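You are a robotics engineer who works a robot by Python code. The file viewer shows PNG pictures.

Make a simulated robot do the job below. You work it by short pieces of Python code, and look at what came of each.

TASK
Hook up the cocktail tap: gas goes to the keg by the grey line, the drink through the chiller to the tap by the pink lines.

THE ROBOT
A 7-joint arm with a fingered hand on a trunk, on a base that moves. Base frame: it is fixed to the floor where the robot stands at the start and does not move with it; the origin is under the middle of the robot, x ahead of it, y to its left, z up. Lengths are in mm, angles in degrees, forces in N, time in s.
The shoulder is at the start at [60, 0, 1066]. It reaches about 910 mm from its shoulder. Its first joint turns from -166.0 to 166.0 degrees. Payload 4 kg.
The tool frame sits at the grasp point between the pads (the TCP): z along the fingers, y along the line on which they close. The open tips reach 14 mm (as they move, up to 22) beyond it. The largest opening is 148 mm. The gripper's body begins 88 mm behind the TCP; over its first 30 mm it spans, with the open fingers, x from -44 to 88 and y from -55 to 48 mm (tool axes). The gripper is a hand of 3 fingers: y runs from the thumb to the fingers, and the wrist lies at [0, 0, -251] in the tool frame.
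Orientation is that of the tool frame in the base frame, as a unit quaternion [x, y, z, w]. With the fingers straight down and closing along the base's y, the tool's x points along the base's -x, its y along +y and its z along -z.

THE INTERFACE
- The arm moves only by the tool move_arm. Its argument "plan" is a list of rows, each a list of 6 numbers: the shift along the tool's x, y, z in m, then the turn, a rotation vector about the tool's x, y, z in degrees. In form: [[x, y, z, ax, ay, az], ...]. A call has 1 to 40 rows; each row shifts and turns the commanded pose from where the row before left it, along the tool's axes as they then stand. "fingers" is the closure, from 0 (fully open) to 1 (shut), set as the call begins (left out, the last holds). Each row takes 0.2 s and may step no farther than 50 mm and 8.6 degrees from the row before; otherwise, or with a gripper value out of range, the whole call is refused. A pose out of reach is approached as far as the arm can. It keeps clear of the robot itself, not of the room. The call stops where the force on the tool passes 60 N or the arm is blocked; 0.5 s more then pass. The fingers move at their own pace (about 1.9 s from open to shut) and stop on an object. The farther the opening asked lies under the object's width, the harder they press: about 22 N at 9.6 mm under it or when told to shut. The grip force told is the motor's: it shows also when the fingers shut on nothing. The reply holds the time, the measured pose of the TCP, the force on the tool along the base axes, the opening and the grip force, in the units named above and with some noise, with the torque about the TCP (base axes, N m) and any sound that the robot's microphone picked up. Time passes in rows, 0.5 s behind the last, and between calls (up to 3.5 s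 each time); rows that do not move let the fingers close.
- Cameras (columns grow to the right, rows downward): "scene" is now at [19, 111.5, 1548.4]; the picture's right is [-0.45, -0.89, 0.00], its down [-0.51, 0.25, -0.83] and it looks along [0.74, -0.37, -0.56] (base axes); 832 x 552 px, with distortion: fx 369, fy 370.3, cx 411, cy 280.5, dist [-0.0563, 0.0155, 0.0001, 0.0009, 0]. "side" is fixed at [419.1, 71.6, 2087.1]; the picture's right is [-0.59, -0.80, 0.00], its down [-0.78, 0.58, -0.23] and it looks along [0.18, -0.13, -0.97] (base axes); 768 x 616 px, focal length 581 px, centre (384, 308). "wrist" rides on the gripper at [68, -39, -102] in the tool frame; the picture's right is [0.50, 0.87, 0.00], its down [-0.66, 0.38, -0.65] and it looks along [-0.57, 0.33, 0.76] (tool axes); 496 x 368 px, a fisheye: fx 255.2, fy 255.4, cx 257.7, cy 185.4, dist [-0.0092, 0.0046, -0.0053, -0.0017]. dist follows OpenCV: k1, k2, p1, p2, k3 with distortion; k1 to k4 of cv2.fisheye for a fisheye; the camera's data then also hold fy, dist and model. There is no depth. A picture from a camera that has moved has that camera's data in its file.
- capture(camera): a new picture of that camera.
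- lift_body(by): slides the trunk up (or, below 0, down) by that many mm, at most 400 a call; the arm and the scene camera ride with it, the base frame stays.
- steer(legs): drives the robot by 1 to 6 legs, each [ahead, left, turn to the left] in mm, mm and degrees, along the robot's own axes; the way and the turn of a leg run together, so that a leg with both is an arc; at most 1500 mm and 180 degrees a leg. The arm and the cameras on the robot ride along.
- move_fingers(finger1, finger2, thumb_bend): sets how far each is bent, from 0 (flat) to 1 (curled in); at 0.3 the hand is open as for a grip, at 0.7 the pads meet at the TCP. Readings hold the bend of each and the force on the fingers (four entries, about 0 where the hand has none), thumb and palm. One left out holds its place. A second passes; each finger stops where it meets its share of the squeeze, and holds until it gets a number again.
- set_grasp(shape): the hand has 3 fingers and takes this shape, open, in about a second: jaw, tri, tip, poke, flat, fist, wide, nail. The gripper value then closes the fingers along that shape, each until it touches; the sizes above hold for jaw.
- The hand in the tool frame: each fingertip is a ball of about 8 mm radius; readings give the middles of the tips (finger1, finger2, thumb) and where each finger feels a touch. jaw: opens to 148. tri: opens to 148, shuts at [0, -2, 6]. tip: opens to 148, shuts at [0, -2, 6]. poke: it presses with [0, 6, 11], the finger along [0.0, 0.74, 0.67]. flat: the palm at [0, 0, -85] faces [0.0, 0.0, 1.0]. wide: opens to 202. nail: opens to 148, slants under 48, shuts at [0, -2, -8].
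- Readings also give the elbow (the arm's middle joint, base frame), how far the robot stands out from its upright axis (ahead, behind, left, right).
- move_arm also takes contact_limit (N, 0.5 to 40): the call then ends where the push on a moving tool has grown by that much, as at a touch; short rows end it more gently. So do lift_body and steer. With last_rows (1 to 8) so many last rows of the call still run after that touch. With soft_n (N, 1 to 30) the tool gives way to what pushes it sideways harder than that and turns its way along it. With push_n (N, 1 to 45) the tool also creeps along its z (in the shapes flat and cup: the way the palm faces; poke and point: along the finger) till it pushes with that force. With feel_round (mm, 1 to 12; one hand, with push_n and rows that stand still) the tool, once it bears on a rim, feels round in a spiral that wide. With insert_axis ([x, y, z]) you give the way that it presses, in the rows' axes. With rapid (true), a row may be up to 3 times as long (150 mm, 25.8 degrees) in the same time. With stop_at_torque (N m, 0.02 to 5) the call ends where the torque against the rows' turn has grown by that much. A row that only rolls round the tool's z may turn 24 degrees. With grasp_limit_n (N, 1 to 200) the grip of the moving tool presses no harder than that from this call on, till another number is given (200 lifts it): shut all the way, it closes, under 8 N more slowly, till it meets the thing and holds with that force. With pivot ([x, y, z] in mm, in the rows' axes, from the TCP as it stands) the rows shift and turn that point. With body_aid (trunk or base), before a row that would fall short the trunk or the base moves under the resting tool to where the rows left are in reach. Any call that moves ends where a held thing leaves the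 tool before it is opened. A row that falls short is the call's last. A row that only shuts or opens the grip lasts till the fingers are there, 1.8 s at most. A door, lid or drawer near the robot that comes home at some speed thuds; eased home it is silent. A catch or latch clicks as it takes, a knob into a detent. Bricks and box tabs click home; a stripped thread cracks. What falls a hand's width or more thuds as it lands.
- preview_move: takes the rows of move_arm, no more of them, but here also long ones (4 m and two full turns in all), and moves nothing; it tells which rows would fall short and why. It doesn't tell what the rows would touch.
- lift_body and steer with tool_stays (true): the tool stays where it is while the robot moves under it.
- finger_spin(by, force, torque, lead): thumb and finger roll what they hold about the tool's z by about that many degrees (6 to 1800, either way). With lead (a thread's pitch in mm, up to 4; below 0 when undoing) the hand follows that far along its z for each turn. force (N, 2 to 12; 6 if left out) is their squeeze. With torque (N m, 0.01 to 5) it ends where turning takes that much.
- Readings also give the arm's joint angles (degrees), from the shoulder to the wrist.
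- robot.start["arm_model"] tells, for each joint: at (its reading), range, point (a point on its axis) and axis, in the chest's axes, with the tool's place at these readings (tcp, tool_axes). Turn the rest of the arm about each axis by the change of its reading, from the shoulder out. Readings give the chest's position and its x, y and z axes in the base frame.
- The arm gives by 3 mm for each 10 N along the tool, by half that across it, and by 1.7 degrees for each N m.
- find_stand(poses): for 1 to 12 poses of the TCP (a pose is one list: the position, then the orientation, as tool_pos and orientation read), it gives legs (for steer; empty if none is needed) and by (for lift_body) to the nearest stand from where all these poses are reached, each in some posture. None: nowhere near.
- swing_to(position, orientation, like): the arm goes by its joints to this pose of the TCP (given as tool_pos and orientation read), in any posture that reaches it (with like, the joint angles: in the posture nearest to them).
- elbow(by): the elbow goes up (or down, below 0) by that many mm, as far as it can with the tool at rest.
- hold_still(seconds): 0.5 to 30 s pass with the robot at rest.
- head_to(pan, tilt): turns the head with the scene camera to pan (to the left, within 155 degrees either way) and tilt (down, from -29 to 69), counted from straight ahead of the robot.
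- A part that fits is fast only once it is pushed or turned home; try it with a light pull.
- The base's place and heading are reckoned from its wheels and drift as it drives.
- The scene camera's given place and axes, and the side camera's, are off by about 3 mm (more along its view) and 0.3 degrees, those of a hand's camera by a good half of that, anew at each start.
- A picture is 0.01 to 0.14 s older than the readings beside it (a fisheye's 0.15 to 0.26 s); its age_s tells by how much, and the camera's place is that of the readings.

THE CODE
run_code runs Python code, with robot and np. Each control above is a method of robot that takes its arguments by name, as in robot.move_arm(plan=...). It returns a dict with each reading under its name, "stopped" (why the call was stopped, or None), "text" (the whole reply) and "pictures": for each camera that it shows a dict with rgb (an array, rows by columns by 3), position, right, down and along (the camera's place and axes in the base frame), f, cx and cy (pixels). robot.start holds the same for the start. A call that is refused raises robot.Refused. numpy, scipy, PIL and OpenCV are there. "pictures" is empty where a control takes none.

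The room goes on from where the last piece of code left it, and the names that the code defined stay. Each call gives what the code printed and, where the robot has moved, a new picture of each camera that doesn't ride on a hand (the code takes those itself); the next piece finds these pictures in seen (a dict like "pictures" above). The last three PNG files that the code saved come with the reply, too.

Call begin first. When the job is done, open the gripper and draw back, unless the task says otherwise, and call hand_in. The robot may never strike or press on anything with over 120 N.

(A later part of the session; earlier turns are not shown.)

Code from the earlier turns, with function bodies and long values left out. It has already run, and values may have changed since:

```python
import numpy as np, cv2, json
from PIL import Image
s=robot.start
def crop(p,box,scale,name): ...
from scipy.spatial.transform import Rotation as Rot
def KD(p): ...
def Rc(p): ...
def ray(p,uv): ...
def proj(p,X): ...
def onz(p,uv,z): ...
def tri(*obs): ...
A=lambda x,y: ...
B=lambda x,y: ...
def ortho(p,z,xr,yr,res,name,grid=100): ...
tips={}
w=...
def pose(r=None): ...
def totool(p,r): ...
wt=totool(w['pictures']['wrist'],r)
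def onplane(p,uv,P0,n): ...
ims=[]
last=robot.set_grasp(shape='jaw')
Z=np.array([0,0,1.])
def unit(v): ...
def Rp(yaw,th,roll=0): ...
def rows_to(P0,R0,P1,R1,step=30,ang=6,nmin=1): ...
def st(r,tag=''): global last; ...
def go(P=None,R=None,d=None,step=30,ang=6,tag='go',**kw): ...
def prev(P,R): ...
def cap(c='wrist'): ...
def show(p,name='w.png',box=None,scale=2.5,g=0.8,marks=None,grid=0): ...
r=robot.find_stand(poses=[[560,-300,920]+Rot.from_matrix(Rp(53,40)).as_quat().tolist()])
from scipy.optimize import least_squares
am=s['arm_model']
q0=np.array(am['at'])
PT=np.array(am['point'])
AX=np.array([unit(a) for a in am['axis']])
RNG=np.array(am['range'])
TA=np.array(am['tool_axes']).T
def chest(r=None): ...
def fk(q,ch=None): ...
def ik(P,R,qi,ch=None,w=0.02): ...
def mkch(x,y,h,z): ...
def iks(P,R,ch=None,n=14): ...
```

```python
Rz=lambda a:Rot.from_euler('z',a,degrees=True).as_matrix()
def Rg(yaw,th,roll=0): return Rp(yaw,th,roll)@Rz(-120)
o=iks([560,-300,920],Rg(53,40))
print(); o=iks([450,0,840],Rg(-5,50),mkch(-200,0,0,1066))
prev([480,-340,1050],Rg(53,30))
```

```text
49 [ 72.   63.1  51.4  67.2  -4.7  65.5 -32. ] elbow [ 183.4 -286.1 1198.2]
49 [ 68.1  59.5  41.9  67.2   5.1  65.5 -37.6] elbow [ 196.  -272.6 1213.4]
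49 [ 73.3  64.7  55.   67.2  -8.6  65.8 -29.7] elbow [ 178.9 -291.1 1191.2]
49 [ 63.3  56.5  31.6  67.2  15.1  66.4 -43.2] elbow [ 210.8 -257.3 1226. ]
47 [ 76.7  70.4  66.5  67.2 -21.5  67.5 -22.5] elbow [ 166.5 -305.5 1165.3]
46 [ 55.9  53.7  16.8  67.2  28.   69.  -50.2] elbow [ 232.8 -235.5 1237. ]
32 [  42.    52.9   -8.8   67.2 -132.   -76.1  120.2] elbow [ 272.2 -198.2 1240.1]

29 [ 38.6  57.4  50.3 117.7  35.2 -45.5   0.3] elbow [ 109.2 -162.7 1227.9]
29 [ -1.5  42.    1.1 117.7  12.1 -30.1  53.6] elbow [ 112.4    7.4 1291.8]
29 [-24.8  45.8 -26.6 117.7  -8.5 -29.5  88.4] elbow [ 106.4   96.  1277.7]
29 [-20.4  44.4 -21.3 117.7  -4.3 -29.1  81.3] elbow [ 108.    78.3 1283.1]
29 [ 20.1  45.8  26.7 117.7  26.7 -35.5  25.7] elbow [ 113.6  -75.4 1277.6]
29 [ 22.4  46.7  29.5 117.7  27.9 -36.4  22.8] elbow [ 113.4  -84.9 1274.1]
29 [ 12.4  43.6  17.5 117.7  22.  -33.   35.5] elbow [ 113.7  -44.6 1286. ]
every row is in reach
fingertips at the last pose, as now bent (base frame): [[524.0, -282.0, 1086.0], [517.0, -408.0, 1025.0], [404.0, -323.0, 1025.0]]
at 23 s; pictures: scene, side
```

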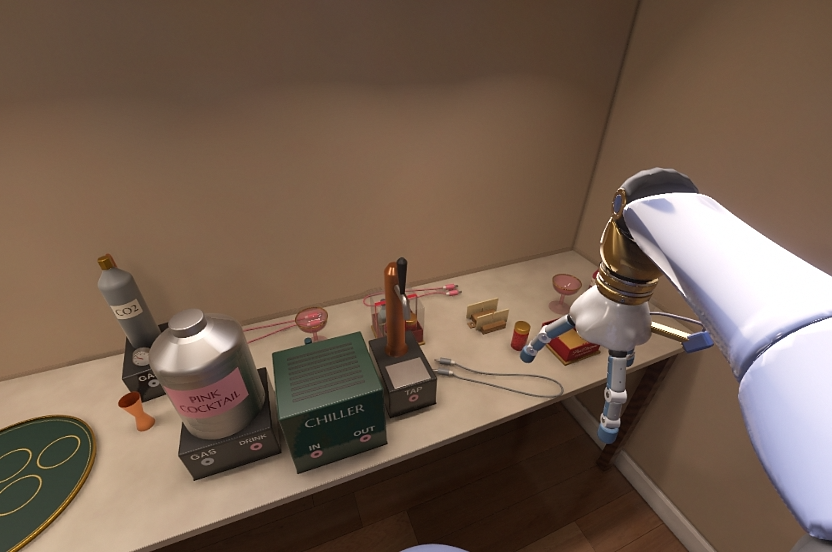

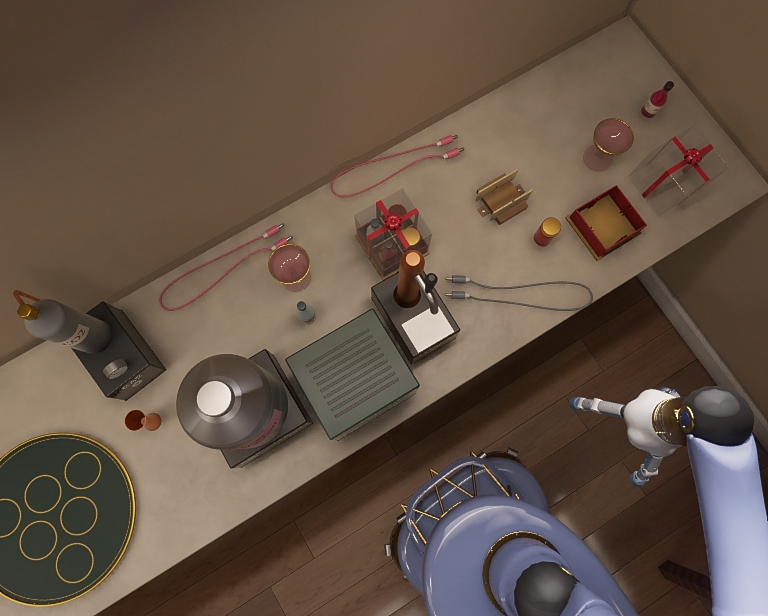

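```python
st(robot.move_fingers(finger1=0.5,finger2=0.5,thumb_bend=0.5))
go([480,-340,1050],Rg(53,30)); print(last['joint angles'],last['bend'])
go([530,-340,900],Rg(53,40)); print(last['joint angles'])
p1=cap(); show(p1,'w.png',grid=50)
```

```text
P [213.1, -254.7, 1154.4] F [-0.7, -0.4, 0.9] T [-0.03, 0.02, -0.01] ff [0.0, 0.0, 0.0, 0.1, 0.0, 0.0] stop None
go P [479.2, -340.9, 1049.8] F [0.2, 0.4, -0.3] T [0.0, -0.01, 0.02] ff [0.1, 0.1, 0.0, 0.0, 0.0, 0.0] stop None
[23.8, 49.2, -57.3, 65.1, 63.8, 102.7, -65.3] [0.5, 0.5, 0.51]
go P [531.5, -340.5, 900.5] F [0.3, 0.6, 0.3] T [0.0, -0.02, 0.02] ff [0.0, 0.0, 0.0, 0.0, 0.1, 0.0] stop None
[29.7, 64.4, -45.6, 63.6, 75.6, 93.6, -71.4]
at 30 s; pictures: scene, side, w.png
```

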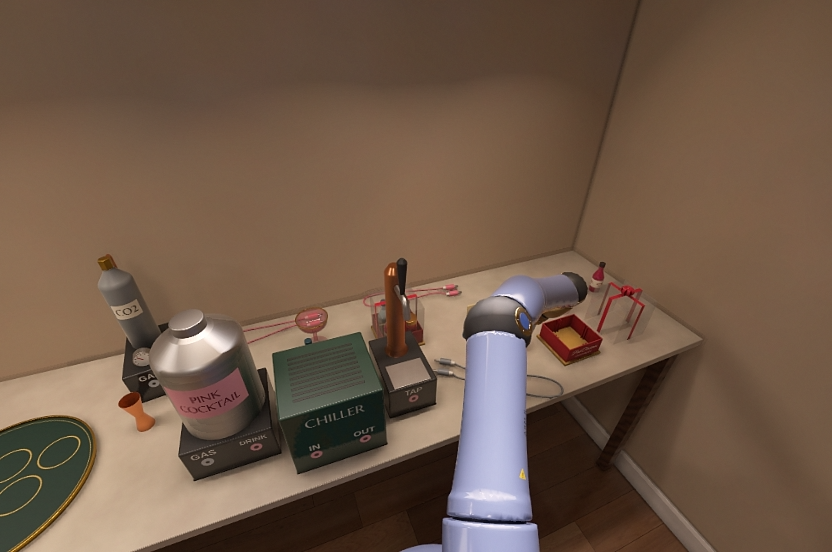

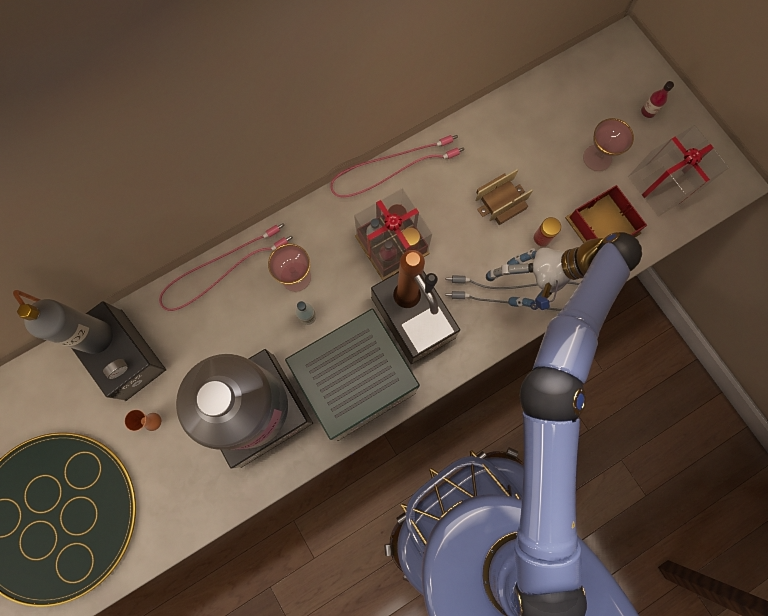

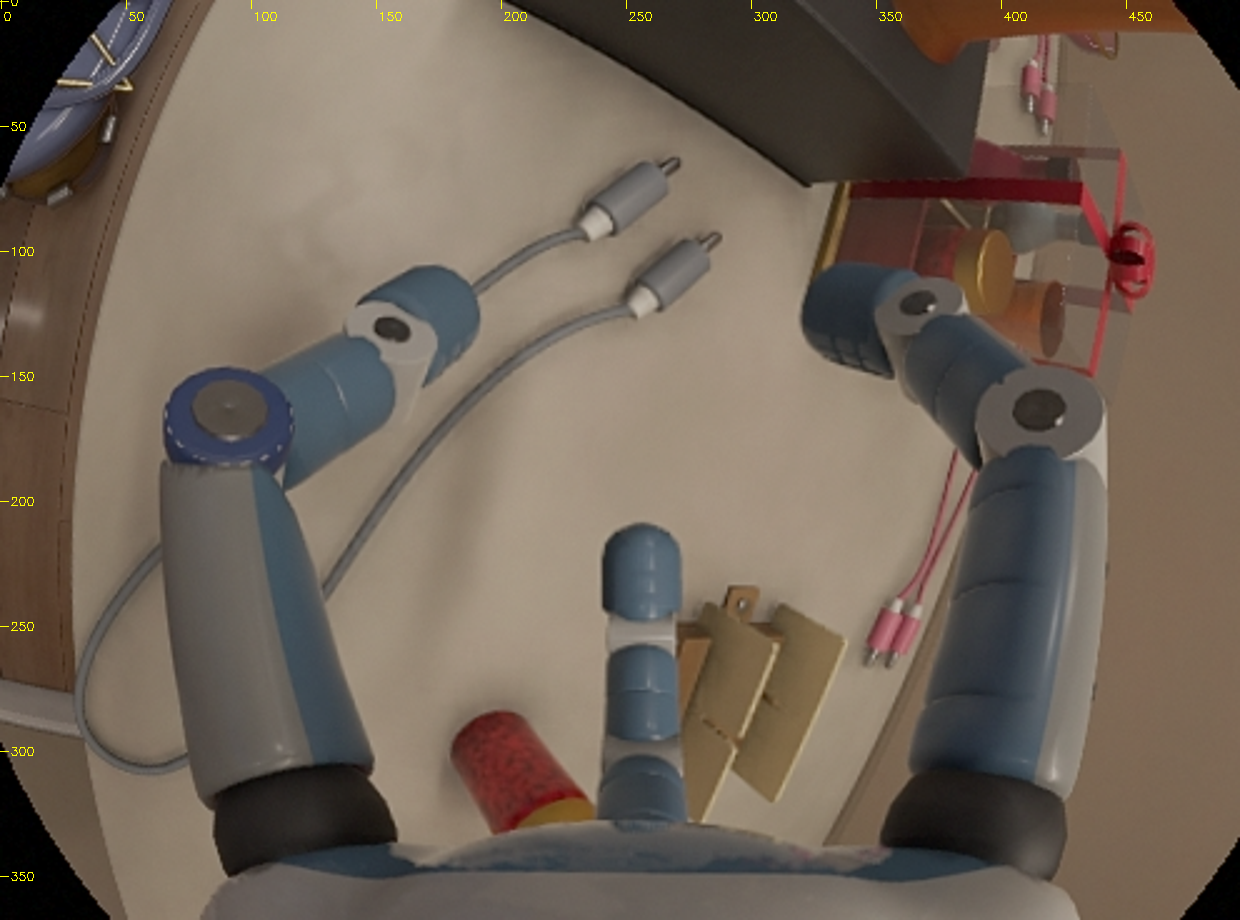

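```python
go([585,-320,850],Rg(53,40)); robot.hold_still(seconds=0.5)
p2=cap(); 
show(p1,'a.png',box=(215,50,305,140),scale=10,grid=10)
u=proj(p2,[600,-277,790]);print(u)
show(p2,'b.png',box=(u[0]-65,u[1]-60,u[0]+65,u[1]+60),scale=8,grid=10)
```

```text
go P [582.4, -318.1, 850.4] F [0.1, -0.6, -0.9] T [-0.01, 0.0, 0.01] ff [0.0, 0.0, 0.1, 0.1, 0.0, 0.0] stop None
   OFF by 3.2 mm 0.4 deg  a turn about the tool's z of: [240.0, -100.0]
trunk travel left (down, up): [-501.0, 89.0]
robot x, y, heading: [-0.9, 3.6, -0.3]
stands out: [620.0, 285.0, 314.0, 505.0]
chest position: [0.4, 0.7, 1061.6]
chest axes: [[1.0, 0.0, 0.0], [0.0, 1.0, 0.0], [0.0, 0.0, 1.0]]
head pan, tilt: [-26.5, 34.4]
[242.  101.1]
at 32 s; pictures: scene, side, a.png, b.png
```

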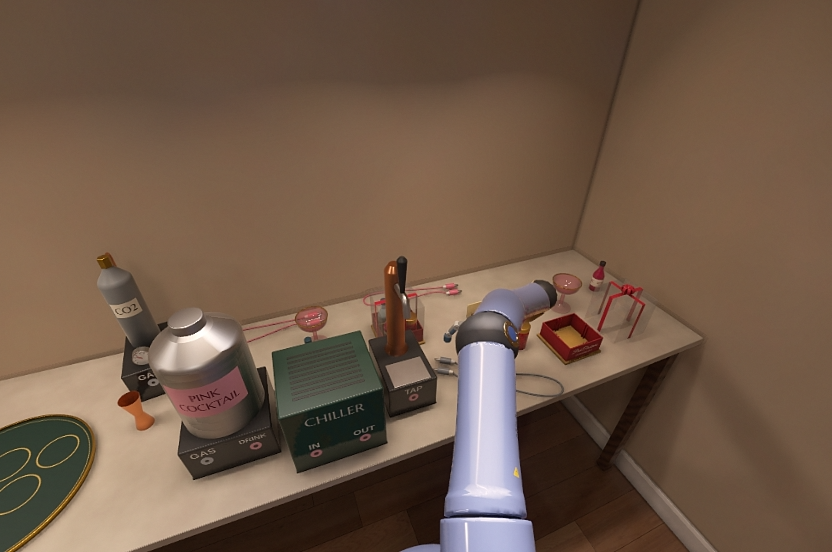

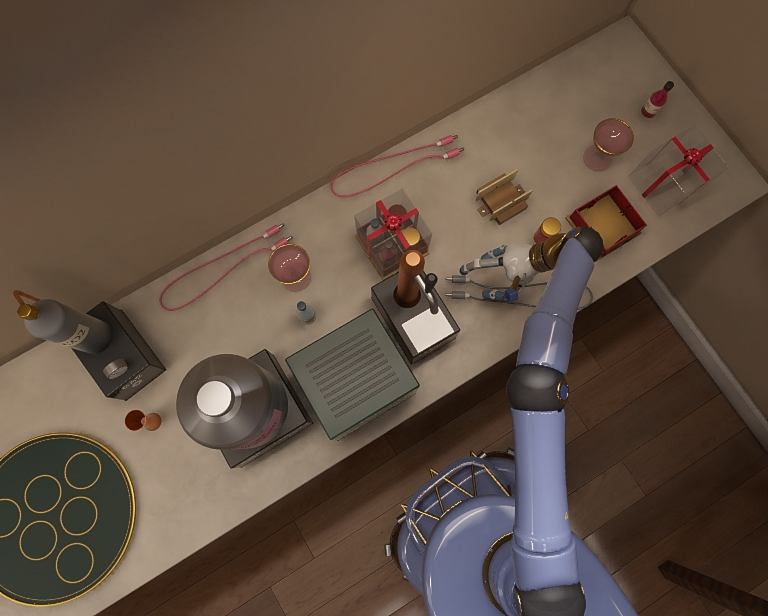

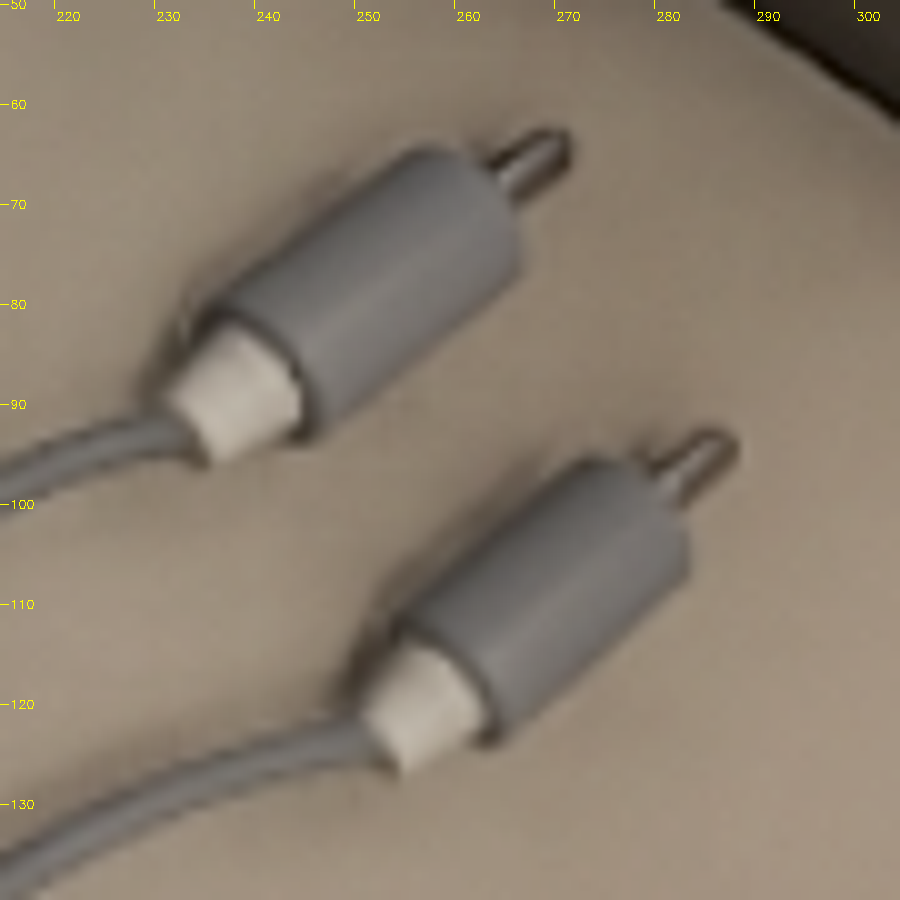

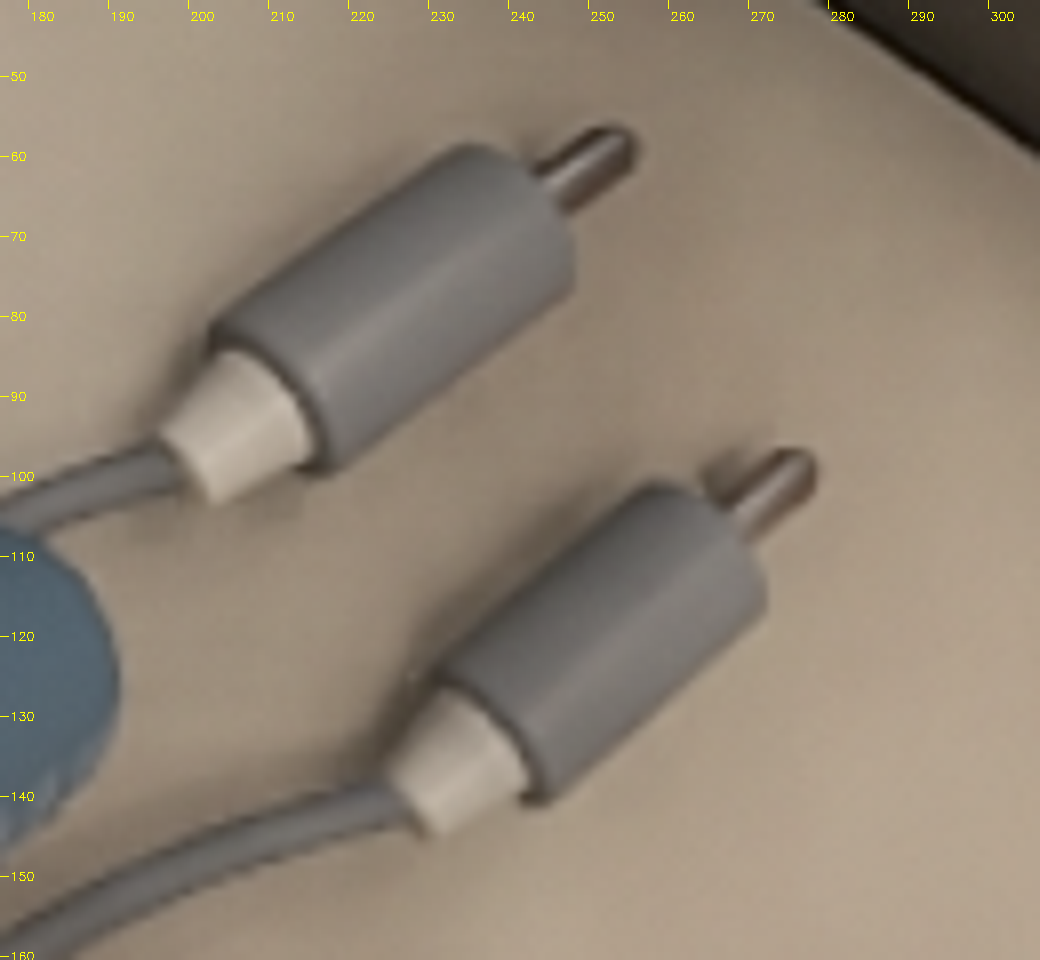

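```python
print(last['text'])
def cp(box,sc): return lambda x,y:(int(round(box[0]))+(x+.5)/sc-.5,int(round(box[1]))+(y+.5)/sc-.5)
A=cp((215,50),10);B=cp((u[0]-65,u[1]-60),8)
D={}
for n,a,b in [('tip1',(552,148),(613,148)),('tip2',(718,447),(796,470)),('boot1',(188,432),(186,470)),('boot2',(382,742),(411,805)),
  ('rear1L',(203,318),(211,333)),('rear1R',(310,442),(331,473)),('fr1L',(420,147),(455,146)),('fr1R',(522,272),(572,288)),
  ('rear2L',(402,622),(436,678)),('rear2R',(497,745),(545,803)),('fr2L',(580,461),(645,484)),('fr2R',(686,578),(765,612))]:
    D[n],e=tri((p1,A(*a)),(p2,B(*b))); print(n,D[n],e)
for i in '12':
    re=(D['rear'+i+'L']+D['rear'+i+'R'])/2; fr=(D['fr'+i+'L']+D['fr'+i+'R'])/2
    print(i,re,fr,'len',np.linalg.norm(fr-re),'dia',np.linalg.norm(D['rear'+i+'L']-D['rear'+i+'R']),'tip',np.linalg.norm(D['tip'+i]-fr),'boot',np.linalg.norm(D['boot'+i]-re), 'yaw',np.degrees(np.arctan2(*(D['tip'+i]-D['boot'+i])[[1,0]])))
```

```text
clock: 31.2
tool_pos: [582.4, -318.1, 850.4]
orientation: [0.702, 0.625, 0.334, -0.07]
force: [0.1, -0.6, -0.9]
ft_torque: [-0.01, 0.0, 0.01]
opening: 62.9
gripper_force: 0.0
shape: fingers
bend: [0.5, 0.5, 0.51]
finger forces: [0.0, 0.0, 0.1, 0.1, 0.0, 0.0]
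fingertips: [[38.3, 21.8, 6.0], [-38.9, 21.8, 6.9], [-0.1, -45.0, 5.7]]
joint angles: [28.5, 71.6, -42.9, 54.9, 78.7, 89.4, -66.3]
elbow: [335.0, -179.4, 1143.5]
joints allow a turn about the tool's z of: [240.0, -100.0]
trunk travel left (down, up): [-501.0, 89.0]
robot x, y, heading: [-0.9, 3.6, -0.3]
stands out: [620.0, 285.0, 314.0, 505.0]
chest position: [0.4, 0.7, 1061.6]
chest axes: [[1.0, 0.0, 0.0], [0.0, 1.0, 0.0], [0.0, 0.0, 1.0]]
head pan, tilt: [-26.5, 34.4]
tip1 [ 613.8 -233.9  765.5] [0.6 0.6]
tip2 [ 660.  -256.5  749.4] [0. 0.]
boot1 [ 573.9 -282.1  772.7] [0.1 0.1]
boot2 [ 604.2 -308.3  775.1] [0.4 0.4]
rear1L [ 574.7 -268.4  768. ] [0.5 0.5]
rear1R [ 590.5 -278.   768.4] [0.1 0.1]
fr1L [ 591.8 -243.5  773.7] [0.5 0.5]
fr1R [ 612.4 -250.8  767.5] [0.1 0.1]
rear2L [ 604.6 -295.1  773. ] [0.6 0.6]
rear2R [ 620.7 -304.9  772.7] [0.5 0.5]
fr2L [ 636.3 -265.9  753.4] [0.2 0.2]
fr2R [ 658.9 -275.1  751. ] [0.5 0.5]
1 [ 582.6 -273.2  768.2] [ 602.1 -247.1  770.6] len 32.65282207009523 dia 18.552043018494835 tip 18.366670791145022 boot 13.204728515934598 yaw 50.386391514697685
2 [ 612.7 -300.   772.8] [ 647.6 -270.5  752.2] len 50.14683361057874 dia 18.89494439745802 tip 18.9128914212553 boot 12.044411075663739 yaw 42.84868508234824
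at 32 s; pictures: none, as the robot has not moved
```

```python
for i in range(3): r=robot.hold_still(seconds=0.5); print(r['tool_pos'],r['orientation'],r['chest position'])
st(r)
p2b=cap(); print(p2['position'],p2b['position'])
go([520,-265,870],Rg(53,40))
for i in range(3): r=robot.hold_still(seconds=0.5); print(r['tool_pos'],r['orientation'],r['chest position'])
st(r)
p3=cap(); u3=proj(p3,[600,-277,790]);print(u3)
show(p3,'b.png',box=(u3[0]-65,u3[1]-60,u3[0]+65,u3[1]+60),scale=8,grid=10)
show(p3,'w.png')
```

```text
[582.5, -318.3, 850.7] [0.703, 0.624, 0.336, -0.066] [0.5, 0.6, 1061.6]
[582.5, -318.3, 850.7] [0.703, 0.624, 0.336, -0.066] [0.5, 0.6, 1061.6]
[582.5, -318.3, 850.7] [0.703, 0.624, 0.336, -0.066] [0.5, 0.6, 1061.6]
 P [582.5, -318.3, 850.7] F [0.1, 0.0, -0.3] T [0.01, -0.02, -0.04] ff [0.0, 0.0, 0.0, 0.0, 0.0, 0.0] stop None
[ 507.7 -306.6  954.8] [ 507.7 -306.6  954.8]
go P [521.7, -265.8, 870.2] F [0.1, 0.2, 0.8] T [0.02, 0.02, 0.01] ff [0.1, 0.0, 0.0, 0.0, 0.0, 0.0] stop None
[521.5, -265.6, 870.2] [0.703, 0.623, 0.335, -0.069] [0.6, 0.9, 1064.7]
[521.6, -265.6, 870.2] [0.703, 0.623, 0.335, -0.069] [0.6, 0.9, 1064.7]
[521.6, -265.7, 870.2] [0.703, 0.623, 0.335, -0.069] [0.6, 0.9, 1064.7]
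 P [521.6, -265.7, 870.2] F [-0.1, -0.2, -0.8] T [0.0, 0.03, 0.0] ff [0.1, 0.1, 0.1, 0.1, 0.0, 0.1] stop None
[271.9 174.7]
at 36 s; pictures: scene, side, b.png, w.png
```

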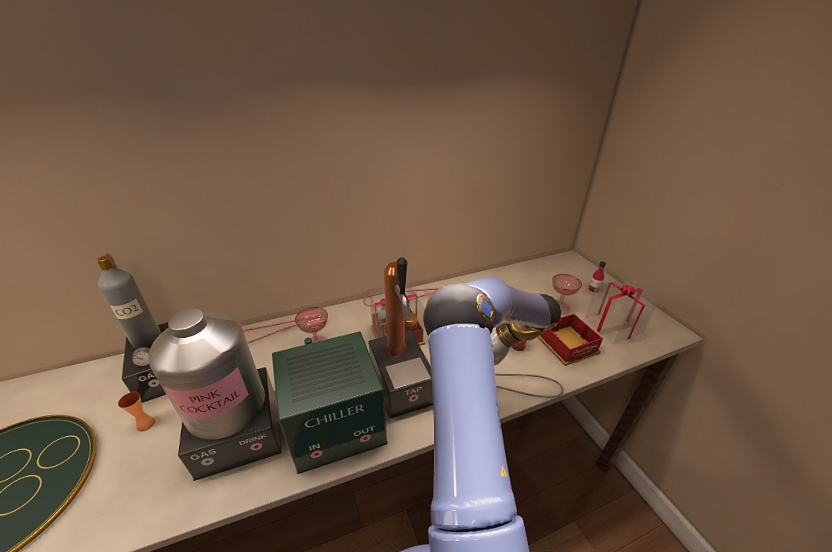

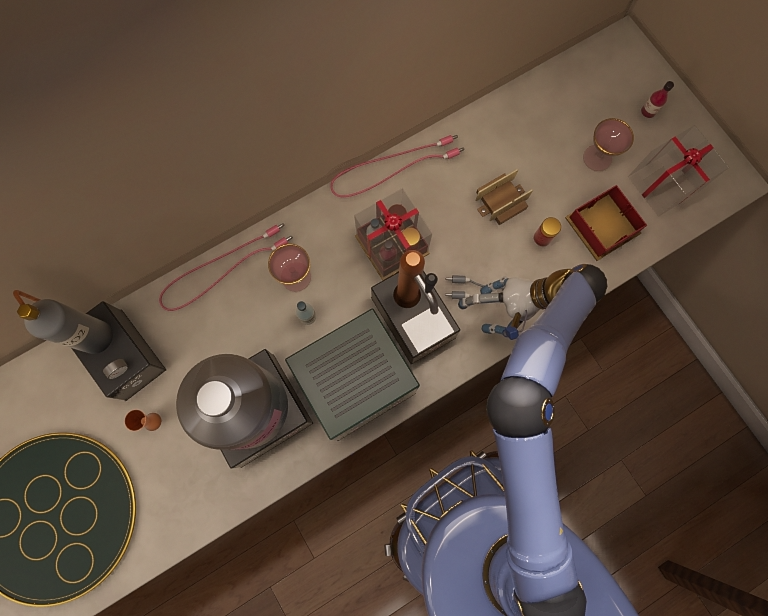

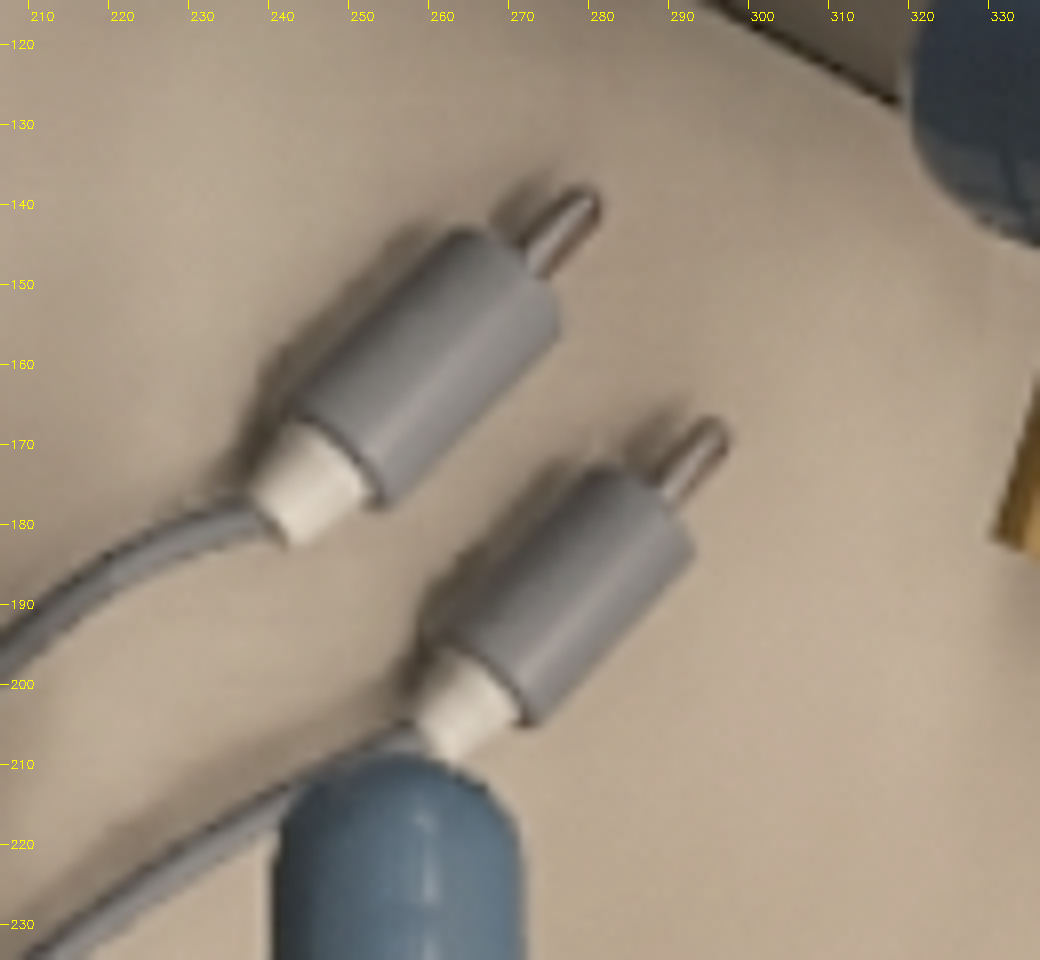

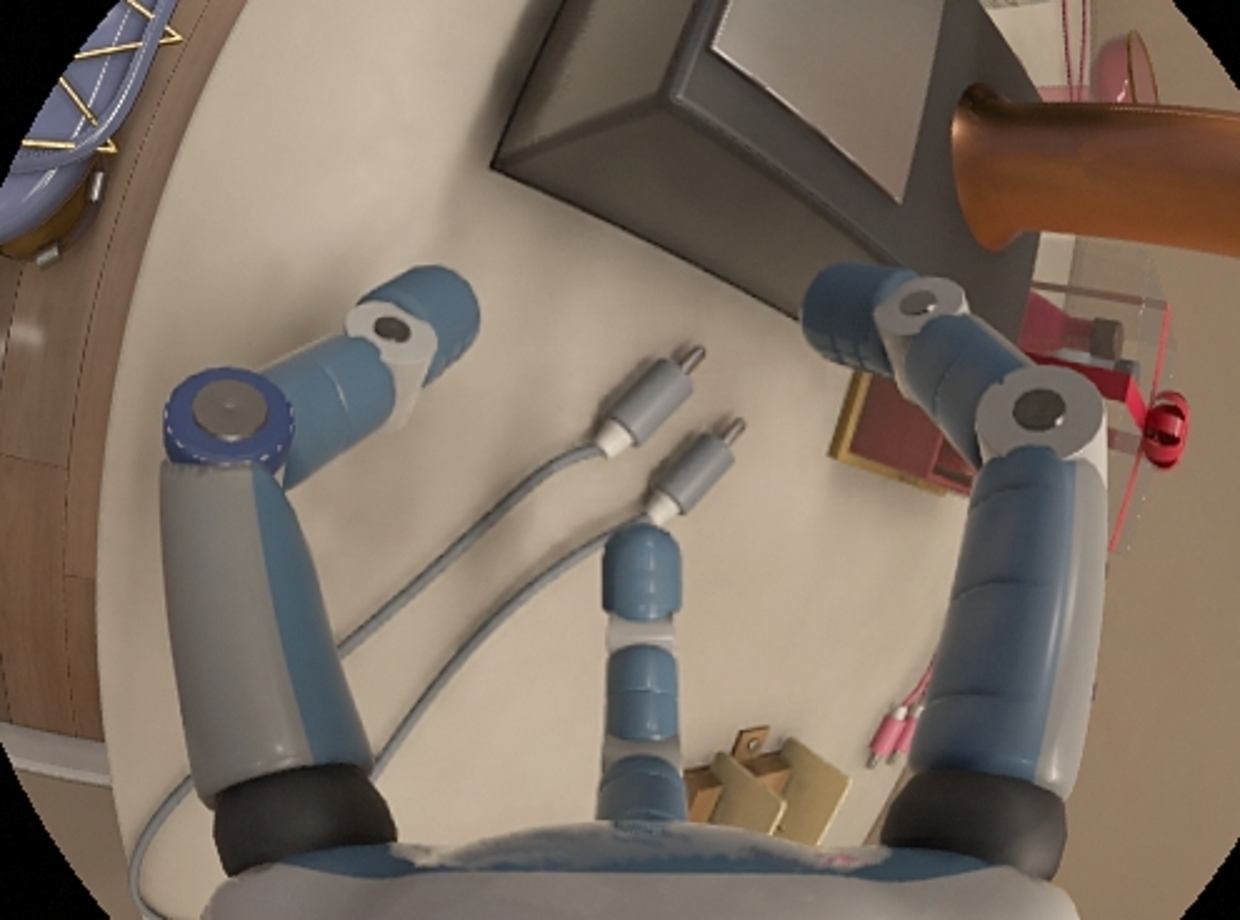

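```python
C=cp((u3[0]-65,u3[1]-60),8)
D={}
for n,a,b,c in [('tip1',(552,148),(613,148),(584,203)),('tip2',(718,447),(796,470),(713,434)),('boot1',(188,432),(186,470),(272,517)),('boot2',(382,742),(411,805),(434,737)),
  ('rear1L',(203,318),(211,333),(283,412)),('rear1R',(310,442),(331,473),(384,508)),('fr1L',(420,147),(455,146),(452,233)),('fr1R',(522,272),(572,288),(559,329)),
  ('rear2L',(402,622),(436,678),(435,640)),('rear2R',(497,745),(545,803),(534,725)),('fr2L',(580,461),(645,484),(592,467)),('fr2R',(686,578),(765,612),(695,553))]:
    D[n],e=tri((p1,A(*a)),(p2,B(*b)),(p3,C(*c))); print(n,D[n],e)
for i in '12':
    re=(D['rear'+i+'L']+D['rear'+i+'R'])/2; fr=(D['fr'+i+'L']+D['fr'+i+'R'])/2
    print(i,re,fr,'len',np.linalg.norm(fr-re),'dia',np.linalg.norm(D['rear'+i+'L']-D['rear'+i+'R']),'tip',np.linalg.norm(D['tip'+i]-fr),'boot',np.linalg.norm(D['boot'+i]-re), 'yaw',np.degrees(np.arctan2(*(D['tip'+i]-D['boot'+i])[[1,0]])))
```

```text
tip1 [ 599.5 -243.1  789.1] [1.4 1.1 0.4]
tip2 [ 629.1 -267.   789.5] [1.1 1.1 0.2]
boot1 [ 566.9 -285.   789.1] [1.3 1.1 0.5]
boot2 [ 595.6 -308.9  790. ] [1.2 0.9 0.5]
rear1L [ 566.  -273.3  788.3] [1.5 1.6 0.6]
rear1R [ 579.4 -282.1  791.1] [1.7 1.1 0.8]
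fr1L [ 582.8 -249.7  790. ] [0.5 1.6 1.2]
fr1R [ 597.8 -258.3  791.8] [1.4 0.8 0.5]
rear2L [ 595.2 -297.   788.3] [0.7 1.6 1.1]
rear2R [ 608.  -306.   792.5] [1.6 0.9 0.7]
fr2L [ 613.  -273.7  787.4] [1.  1.6 0.6]
fr2R [ 627.8 -282.3  791.9] [1.9 1.1 0.8]
1 [ 572.7 -277.7  789.7] [ 590.3 -254.   790.9] len 29.527025330100063 dia 16.3396965121249 tip 14.407566795719632 boot 9.308197377773899 yaw 52.06307819657088
2 [ 601.6 -301.5  790.4] [ 620.4 -278.   789.6] len 30.08193474451916 dia 16.216807815384247 tip 14.085865927207177 boot 9.522246404346006 yaw 51.31462734612447
at 36 s; pictures: none, as the robot has not moved
```

```python
PIN=np.array([-8,-4.6,6.])
def hold(t=0.5):
    global last
    last=robot.hold_still(seconds=t); return last
def look(c='wrist'):
    hold(0.5); return cap(c)
def av(yaw,pitch=0): 
    y,p=np.radians([yaw,pitch]); return np.array([np.cos(y)*np.cos(p),np.sin(y)*np.cos(p),np.sin(p)])
def gop(Q,R=None,fine=True,**kw):
    R=pose()[1] if R is None else R
    P=np.array(Q,float)-R@PIN
    r=go(P,R,**kw)
    if fine and not r['stopped']:
        for i in range(2):
            hold(0.5)
            if np.linalg.norm(pose()[0]-P)<0.6: break
            r=go(P,R,tag=' fine',**{k:v for k,v in kw.items() if k!='tag'})
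    return r
def pinpos(): P,R=pose(); return P+R@PIN
def tipsw():
    P,R=pose(); return np.array(last['fingertips'])@R.T+P
def fing(f1=None,f2=None,th=None):
    global last
    kw={k:v for k,v in dict(finger1=f1,finger2=f2,thumb_bend=th).items() if v is not None}
    last=robot.move_fingers(**kw); hold(0.5)
    print('fing',last['bend'],last['fingertips'],'ff',last['finger forces'],'grip',last['gripper_force'],'F',last['force'])
TH=55
a1=av(52); rear1=np.array([572.7,-277.7,790]); Q1=rear1+a1*7
fing(0.55,0.612,0.612)
gop(Q1+[0,0,25],Rg(52,TH))
print(tipsw(),last['joint angles'])
p4=look()
show(p4,'w.png',box=(150,50,350,230),scale=5,marks=proj(p4,[rear1,rear1+30*a1,rear1+44*a1,Q1]),grid=20)
```

```text
fing [0.55, 0.61, 0.61] [[32.0, 17.4, 5.6], [-22.4, 13.3, 5.9], [0.3, -24.6, 6.3]] ff [0.0, 0.0, 0.0, 0.1, 0.0, 0.0] grip 0.1 F [-0.7, -0.1, 0.0]
go P [577.3, -271.3, 827.4] F [-0.3, 0.6, 0.3] T [-0.03, -0.03, -0.02] ff [0.0, 0.0, 0.0, 0.0, 0.0, 0.1] stop None
 fine P [576.6, -272.7, 824.8] F [0.0, 0.0, 0.5] T [-0.02, 0.01, 0.03] ff [0.0, 0.0, 0.0, 0.0, 0.0, 0.0] stop None
 fine P [576.8, -271.6, 826.4] F [-0.3, 0.3, -0.1] T [0.02, -0.02, 0.03] ff [0.0, 0.0, 0.0, 0.1, 0.0, 0.0] stop None
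[[ 592.  -250.9  852.8]
 [ 593.  -287.6  812.5]
 [ 558.7 -259.8  813.1]] [29.5, 72.0, -35.1, 66.6, 86.1, 90.6, -76.8]
at 41 s; pictures: scene, side, w.png
```

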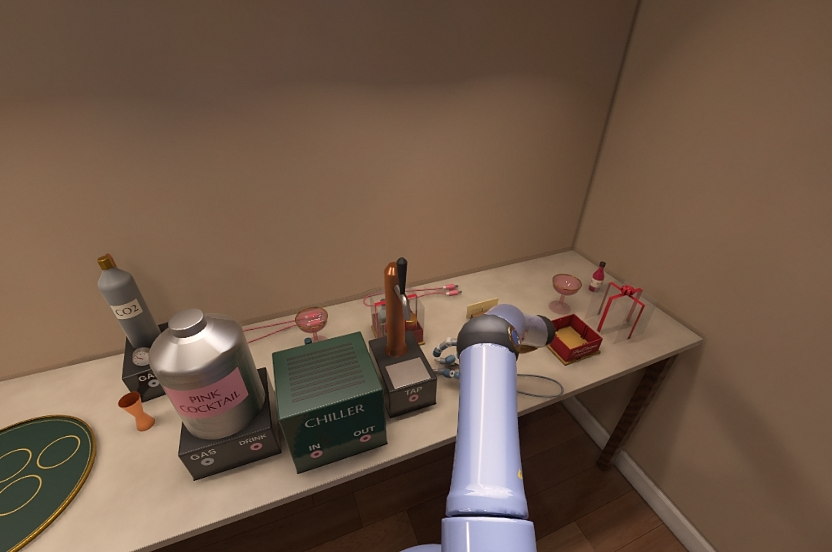

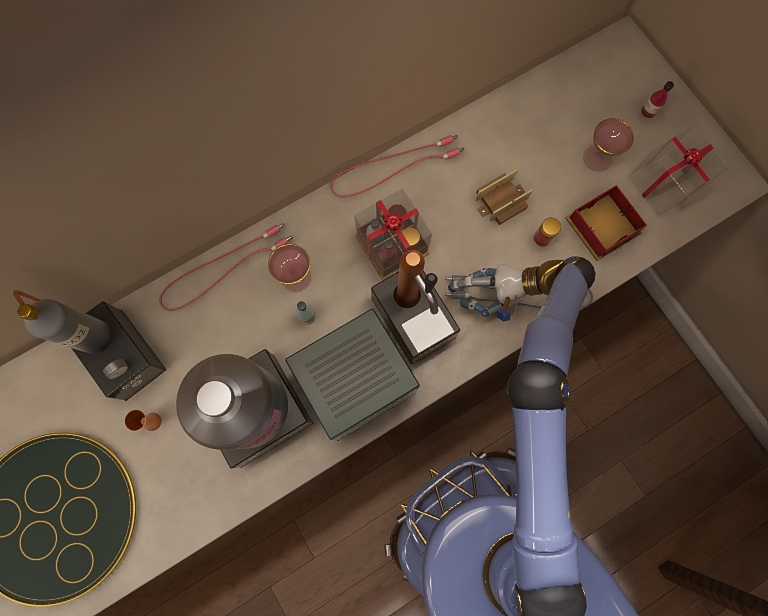

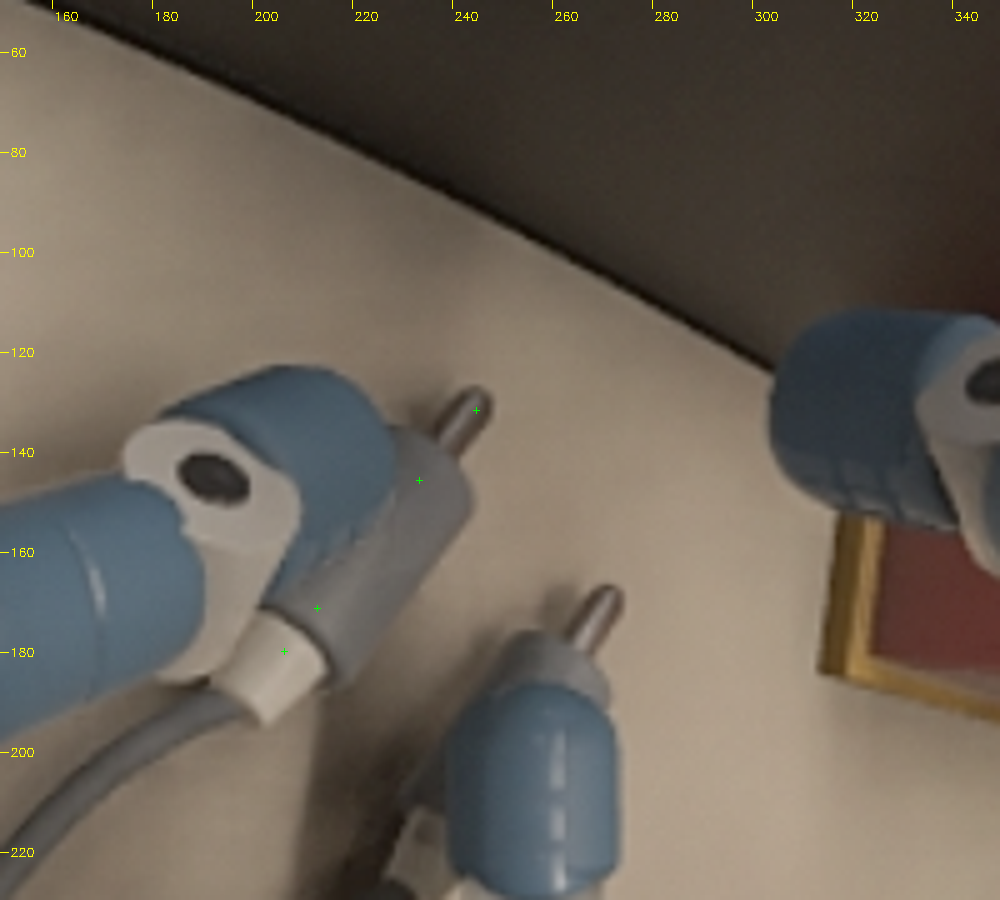

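```python
def gray(p): return cv2.cvtColor(p['rgb'],cv2.COLOR_RGB2GRAY).astype(np.float32)
def shift(pa,pb,box):
    a=gray(pa)[box[1]:box[3],box[0]:box[2]]; b=gray(pb)[box[1]:box[3],box[0]:box[2]]
    M=np.eye(2,3,dtype=np.float32); cv2.findTransformECC(a,b,M,cv2.MOTION_TRANSLATION,(3,100,1e-6),None,3); return M[:,2]
T=rear1+44*a1
for i in range(7):
    pl=[[0,0,0,0,0,0]] if i<3 else [[0,0,-0.003,0,0,0],[0,0,0.003,0,0,0]]
    r=robot.move_arm(plan=pl); p=look()
    print(r['tool_pos'],last['tool_pos'],last['orientation'],p['position'],'img',shift(p4,p,(232,120,285,178)).round(2).tolist(),'pred',(proj(p,T)-proj(p4,T)).round(2).tolist())
```

```text
[576.8, -271.5, 826.4] [576.8, -271.5, 826.4] [0.672, 0.582, 0.45, -0.09] [ 487.6 -277.2  919.3] img [0.019999999552965164, 0.03999999910593033] pred [0.0, -0.0]
[576.8, -271.5, 826.4] [576.8, -271.5, 826.4] [0.672, 0.582, 0.45, -0.09] [ 487.6 -277.2  919.3] img [0.009999999776482582, 0.05000000074505806] pred [0.0, -0.0]
[576.8, -271.5, 826.4] [576.8, -271.5, 826.4] [0.672, 0.582, 0.45, -0.09] [ 487.6 -277.2  919.3] img [0.009999999776482582, 0.029999999329447746] pred [0.0, 0.01]
[577.0, -271.4, 826.6] [577.1, -271.5, 826.3] [0.672, 0.582, 0.45, -0.09] [ 487.9 -277.1  919.2] img [-0.25999999046325684, 0.10999999940395355] pred [-0.25, 0.05]
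[576.8, -271.9, 826.7] [576.9, -271.4, 826.5] [0.672, 0.582, 0.45, -0.09] [ 487.7 -277.   919.4] img [-0.5, 0.3799999952316284] pred [-0.25, 0.25]
[579.9, -271.7, 826.0] [579.9, -271.7, 826.0] [0.672, 0.581, 0.45, -0.09] [ 487.8 -278.7  917.5] img [-0.2800000011920929, -0.6399999856948853] pred [2.28, -3.22]
[578.3, -271.6, 824.4] [578.2, -271.7, 824.4] [0.672, 0.581, 0.45, -0.09] [ 487.  -278.1  918. ] img [0.8199999928474426, -0.6700000166893005] pred [1.77, -1.71]
at 48 s; pictures: scene, side
```

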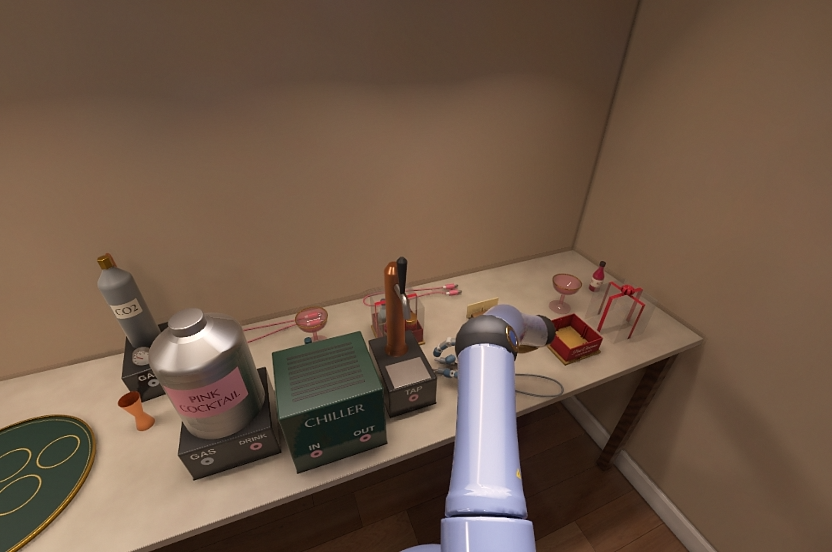

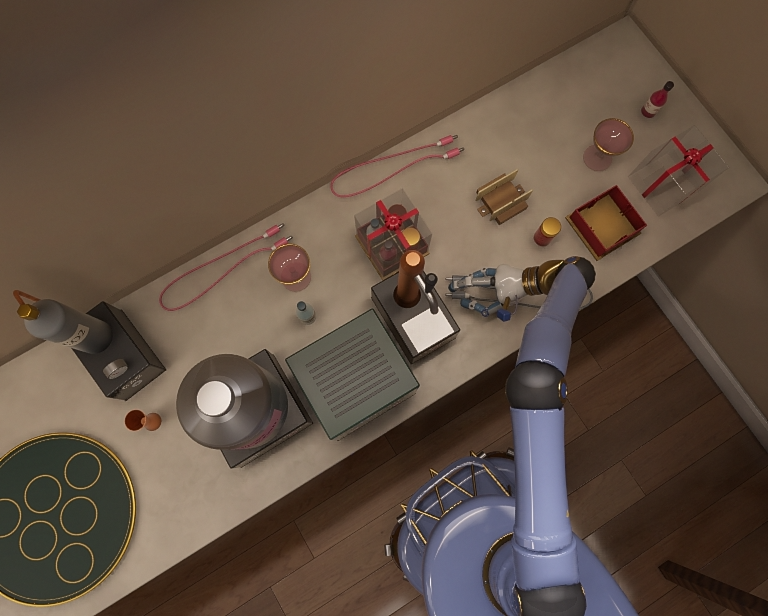

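```python
CP=np.array([577.2,-271.5,826.0]); CR=Rg(52,TH)   # tracked commanded pose
CAMT=np.array([68.,-39.3,-102.]); camlog=[]
def resync(k=1.0):
    global CP,CR
    P,R=pose(); CP=CP+k*(P-CP); CR=Rot.from_rotvec(k*Rot.from_matrix(R@CR.T).as_rotvec()).as_matrix()@CR
def go(P=None,R=None,d=None,step=30,ang=6,tag='go',quiet=False,**kw):
    global CP,CR,last
    P=CP.copy() if P is None else np.array(P,float)
    if d is not None: P=P+d
    R=CR if R is None else R
    rows=rows_to(CP,CR,P,R,step,ang)
    for i in range(0,len(rows),40):
        r=robot.move_arm(plan=rows[i:i+40],**kw)
        if r['stopped']: break
    last=r
    e=np.array(r['tool_pos'])-P; ea=np.degrees(Rot.from_matrix(pose()[1]@R.T).as_rotvec())
    if r['stopped'] or np.linalg.norm(e)>6 or np.linalg.norm(ea)>2.5: resync()
    else: CP,CR=P,R
    if not quiet or r['stopped']: print(tag,'P',r['tool_pos'],'err',e,ea,'F',r['force'],'ff',r['finger forces'],'stop',r['stopped'])
    return r
def gop(Q,R=None,**kw):
    R=CR if R is None else R
    return go(np.array(Q,float)-R@PIN,R,**kw)
def pinpos(): return CP+CR@PIN
def look(c='wrist'):
    hold(0.5); p=cap(c)
    if c=='wrist':
        camlog.append(CR.T@(p['position']-CP))
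        p['raw_position']=p['position'].copy(); p['CP']=CP.copy(); p['CR']=CR.copy()
    return p
gop(Q1+[0,0,10]); 
r=gop(Q1+[0,0,-4],step=1.5,contact_limit=2.5)
print(pinpos(),tipsw()); print(r['text'][:600])
p5=look(); print(last['force'],last['finger forces'])
show(p5,'w.png',box=(150,50,350,230),scale=5,marks=proj(p5,[rear1,rear1+30*a1,rear1+44*a1,Q1]),grid=20)
```

```text
go P [577.9, -272.3, 810.8] err [ 0.7 -0.4 -0.2] [-0.2  0.5  0.1] F [0.1, -0.2, 0.1] ff [0.0, 0.8, 0.0, 0.0, 0.0, 0.1] stop None
go P [578.9, -271.7, 803.6] err [1.7 0.2 6.6] [-0.3  0.3  0.1] F [-0.6, 1.9, 3.1] ff [0.1, 1.2, 0.1, 0.0, 0.0, 0.0] stop stopped in row 7: the force on the tool changed by as much as was asked; the commanded pose now lies on the row's line, as far along as the tool got
[ 578.6 -272.1  792.6] [[ 594.  -250.9  830. ]
 [ 590.6 -287.7  788.8]
 [ 560.8 -260.   790.1]]
clock: 50.9
tool_pos: [578.9, -271.7, 803.6]
orientation: [0.671, 0.584, 0.45, -0.088]
force: [-0.6, 1.9, 3.1]
ft_torque: [-0.1, -0.08, 0.01]
opening: 37.3
gripper_force: 0.6
shape: fingers
bend: [0.55, 0.62, 0.61]
finger forces: [0.1, 1.2, 0.1, 0.0, 0.0, 0.0]
fingertips: [[32.0, 17.4, 5.6], [-22.7, 8.9, 4.1], [0.3, -24.6, 6.3]]
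touch: [-, [-40.9, 24.1, -4.1], -]
joint angles: [29.7, 74.8, -35.2, 65.0, 87.4, 90.1, -77.8]
elbow: [340.1, -183.6, 1123.9]
joints allow a turn about the tool's z of: [250.0, -90.0]
trunk travel left (down, up): [-499.0, 91.0]
robot x, y, heading: [-0.9, 3.6, -0.3]
st
[0.2, 0.0, 0.3] [0.0, 0.1, 0.0, 0.1, 0.0, 0.0]
at 52 s; pictures: scene, side, w.png
```

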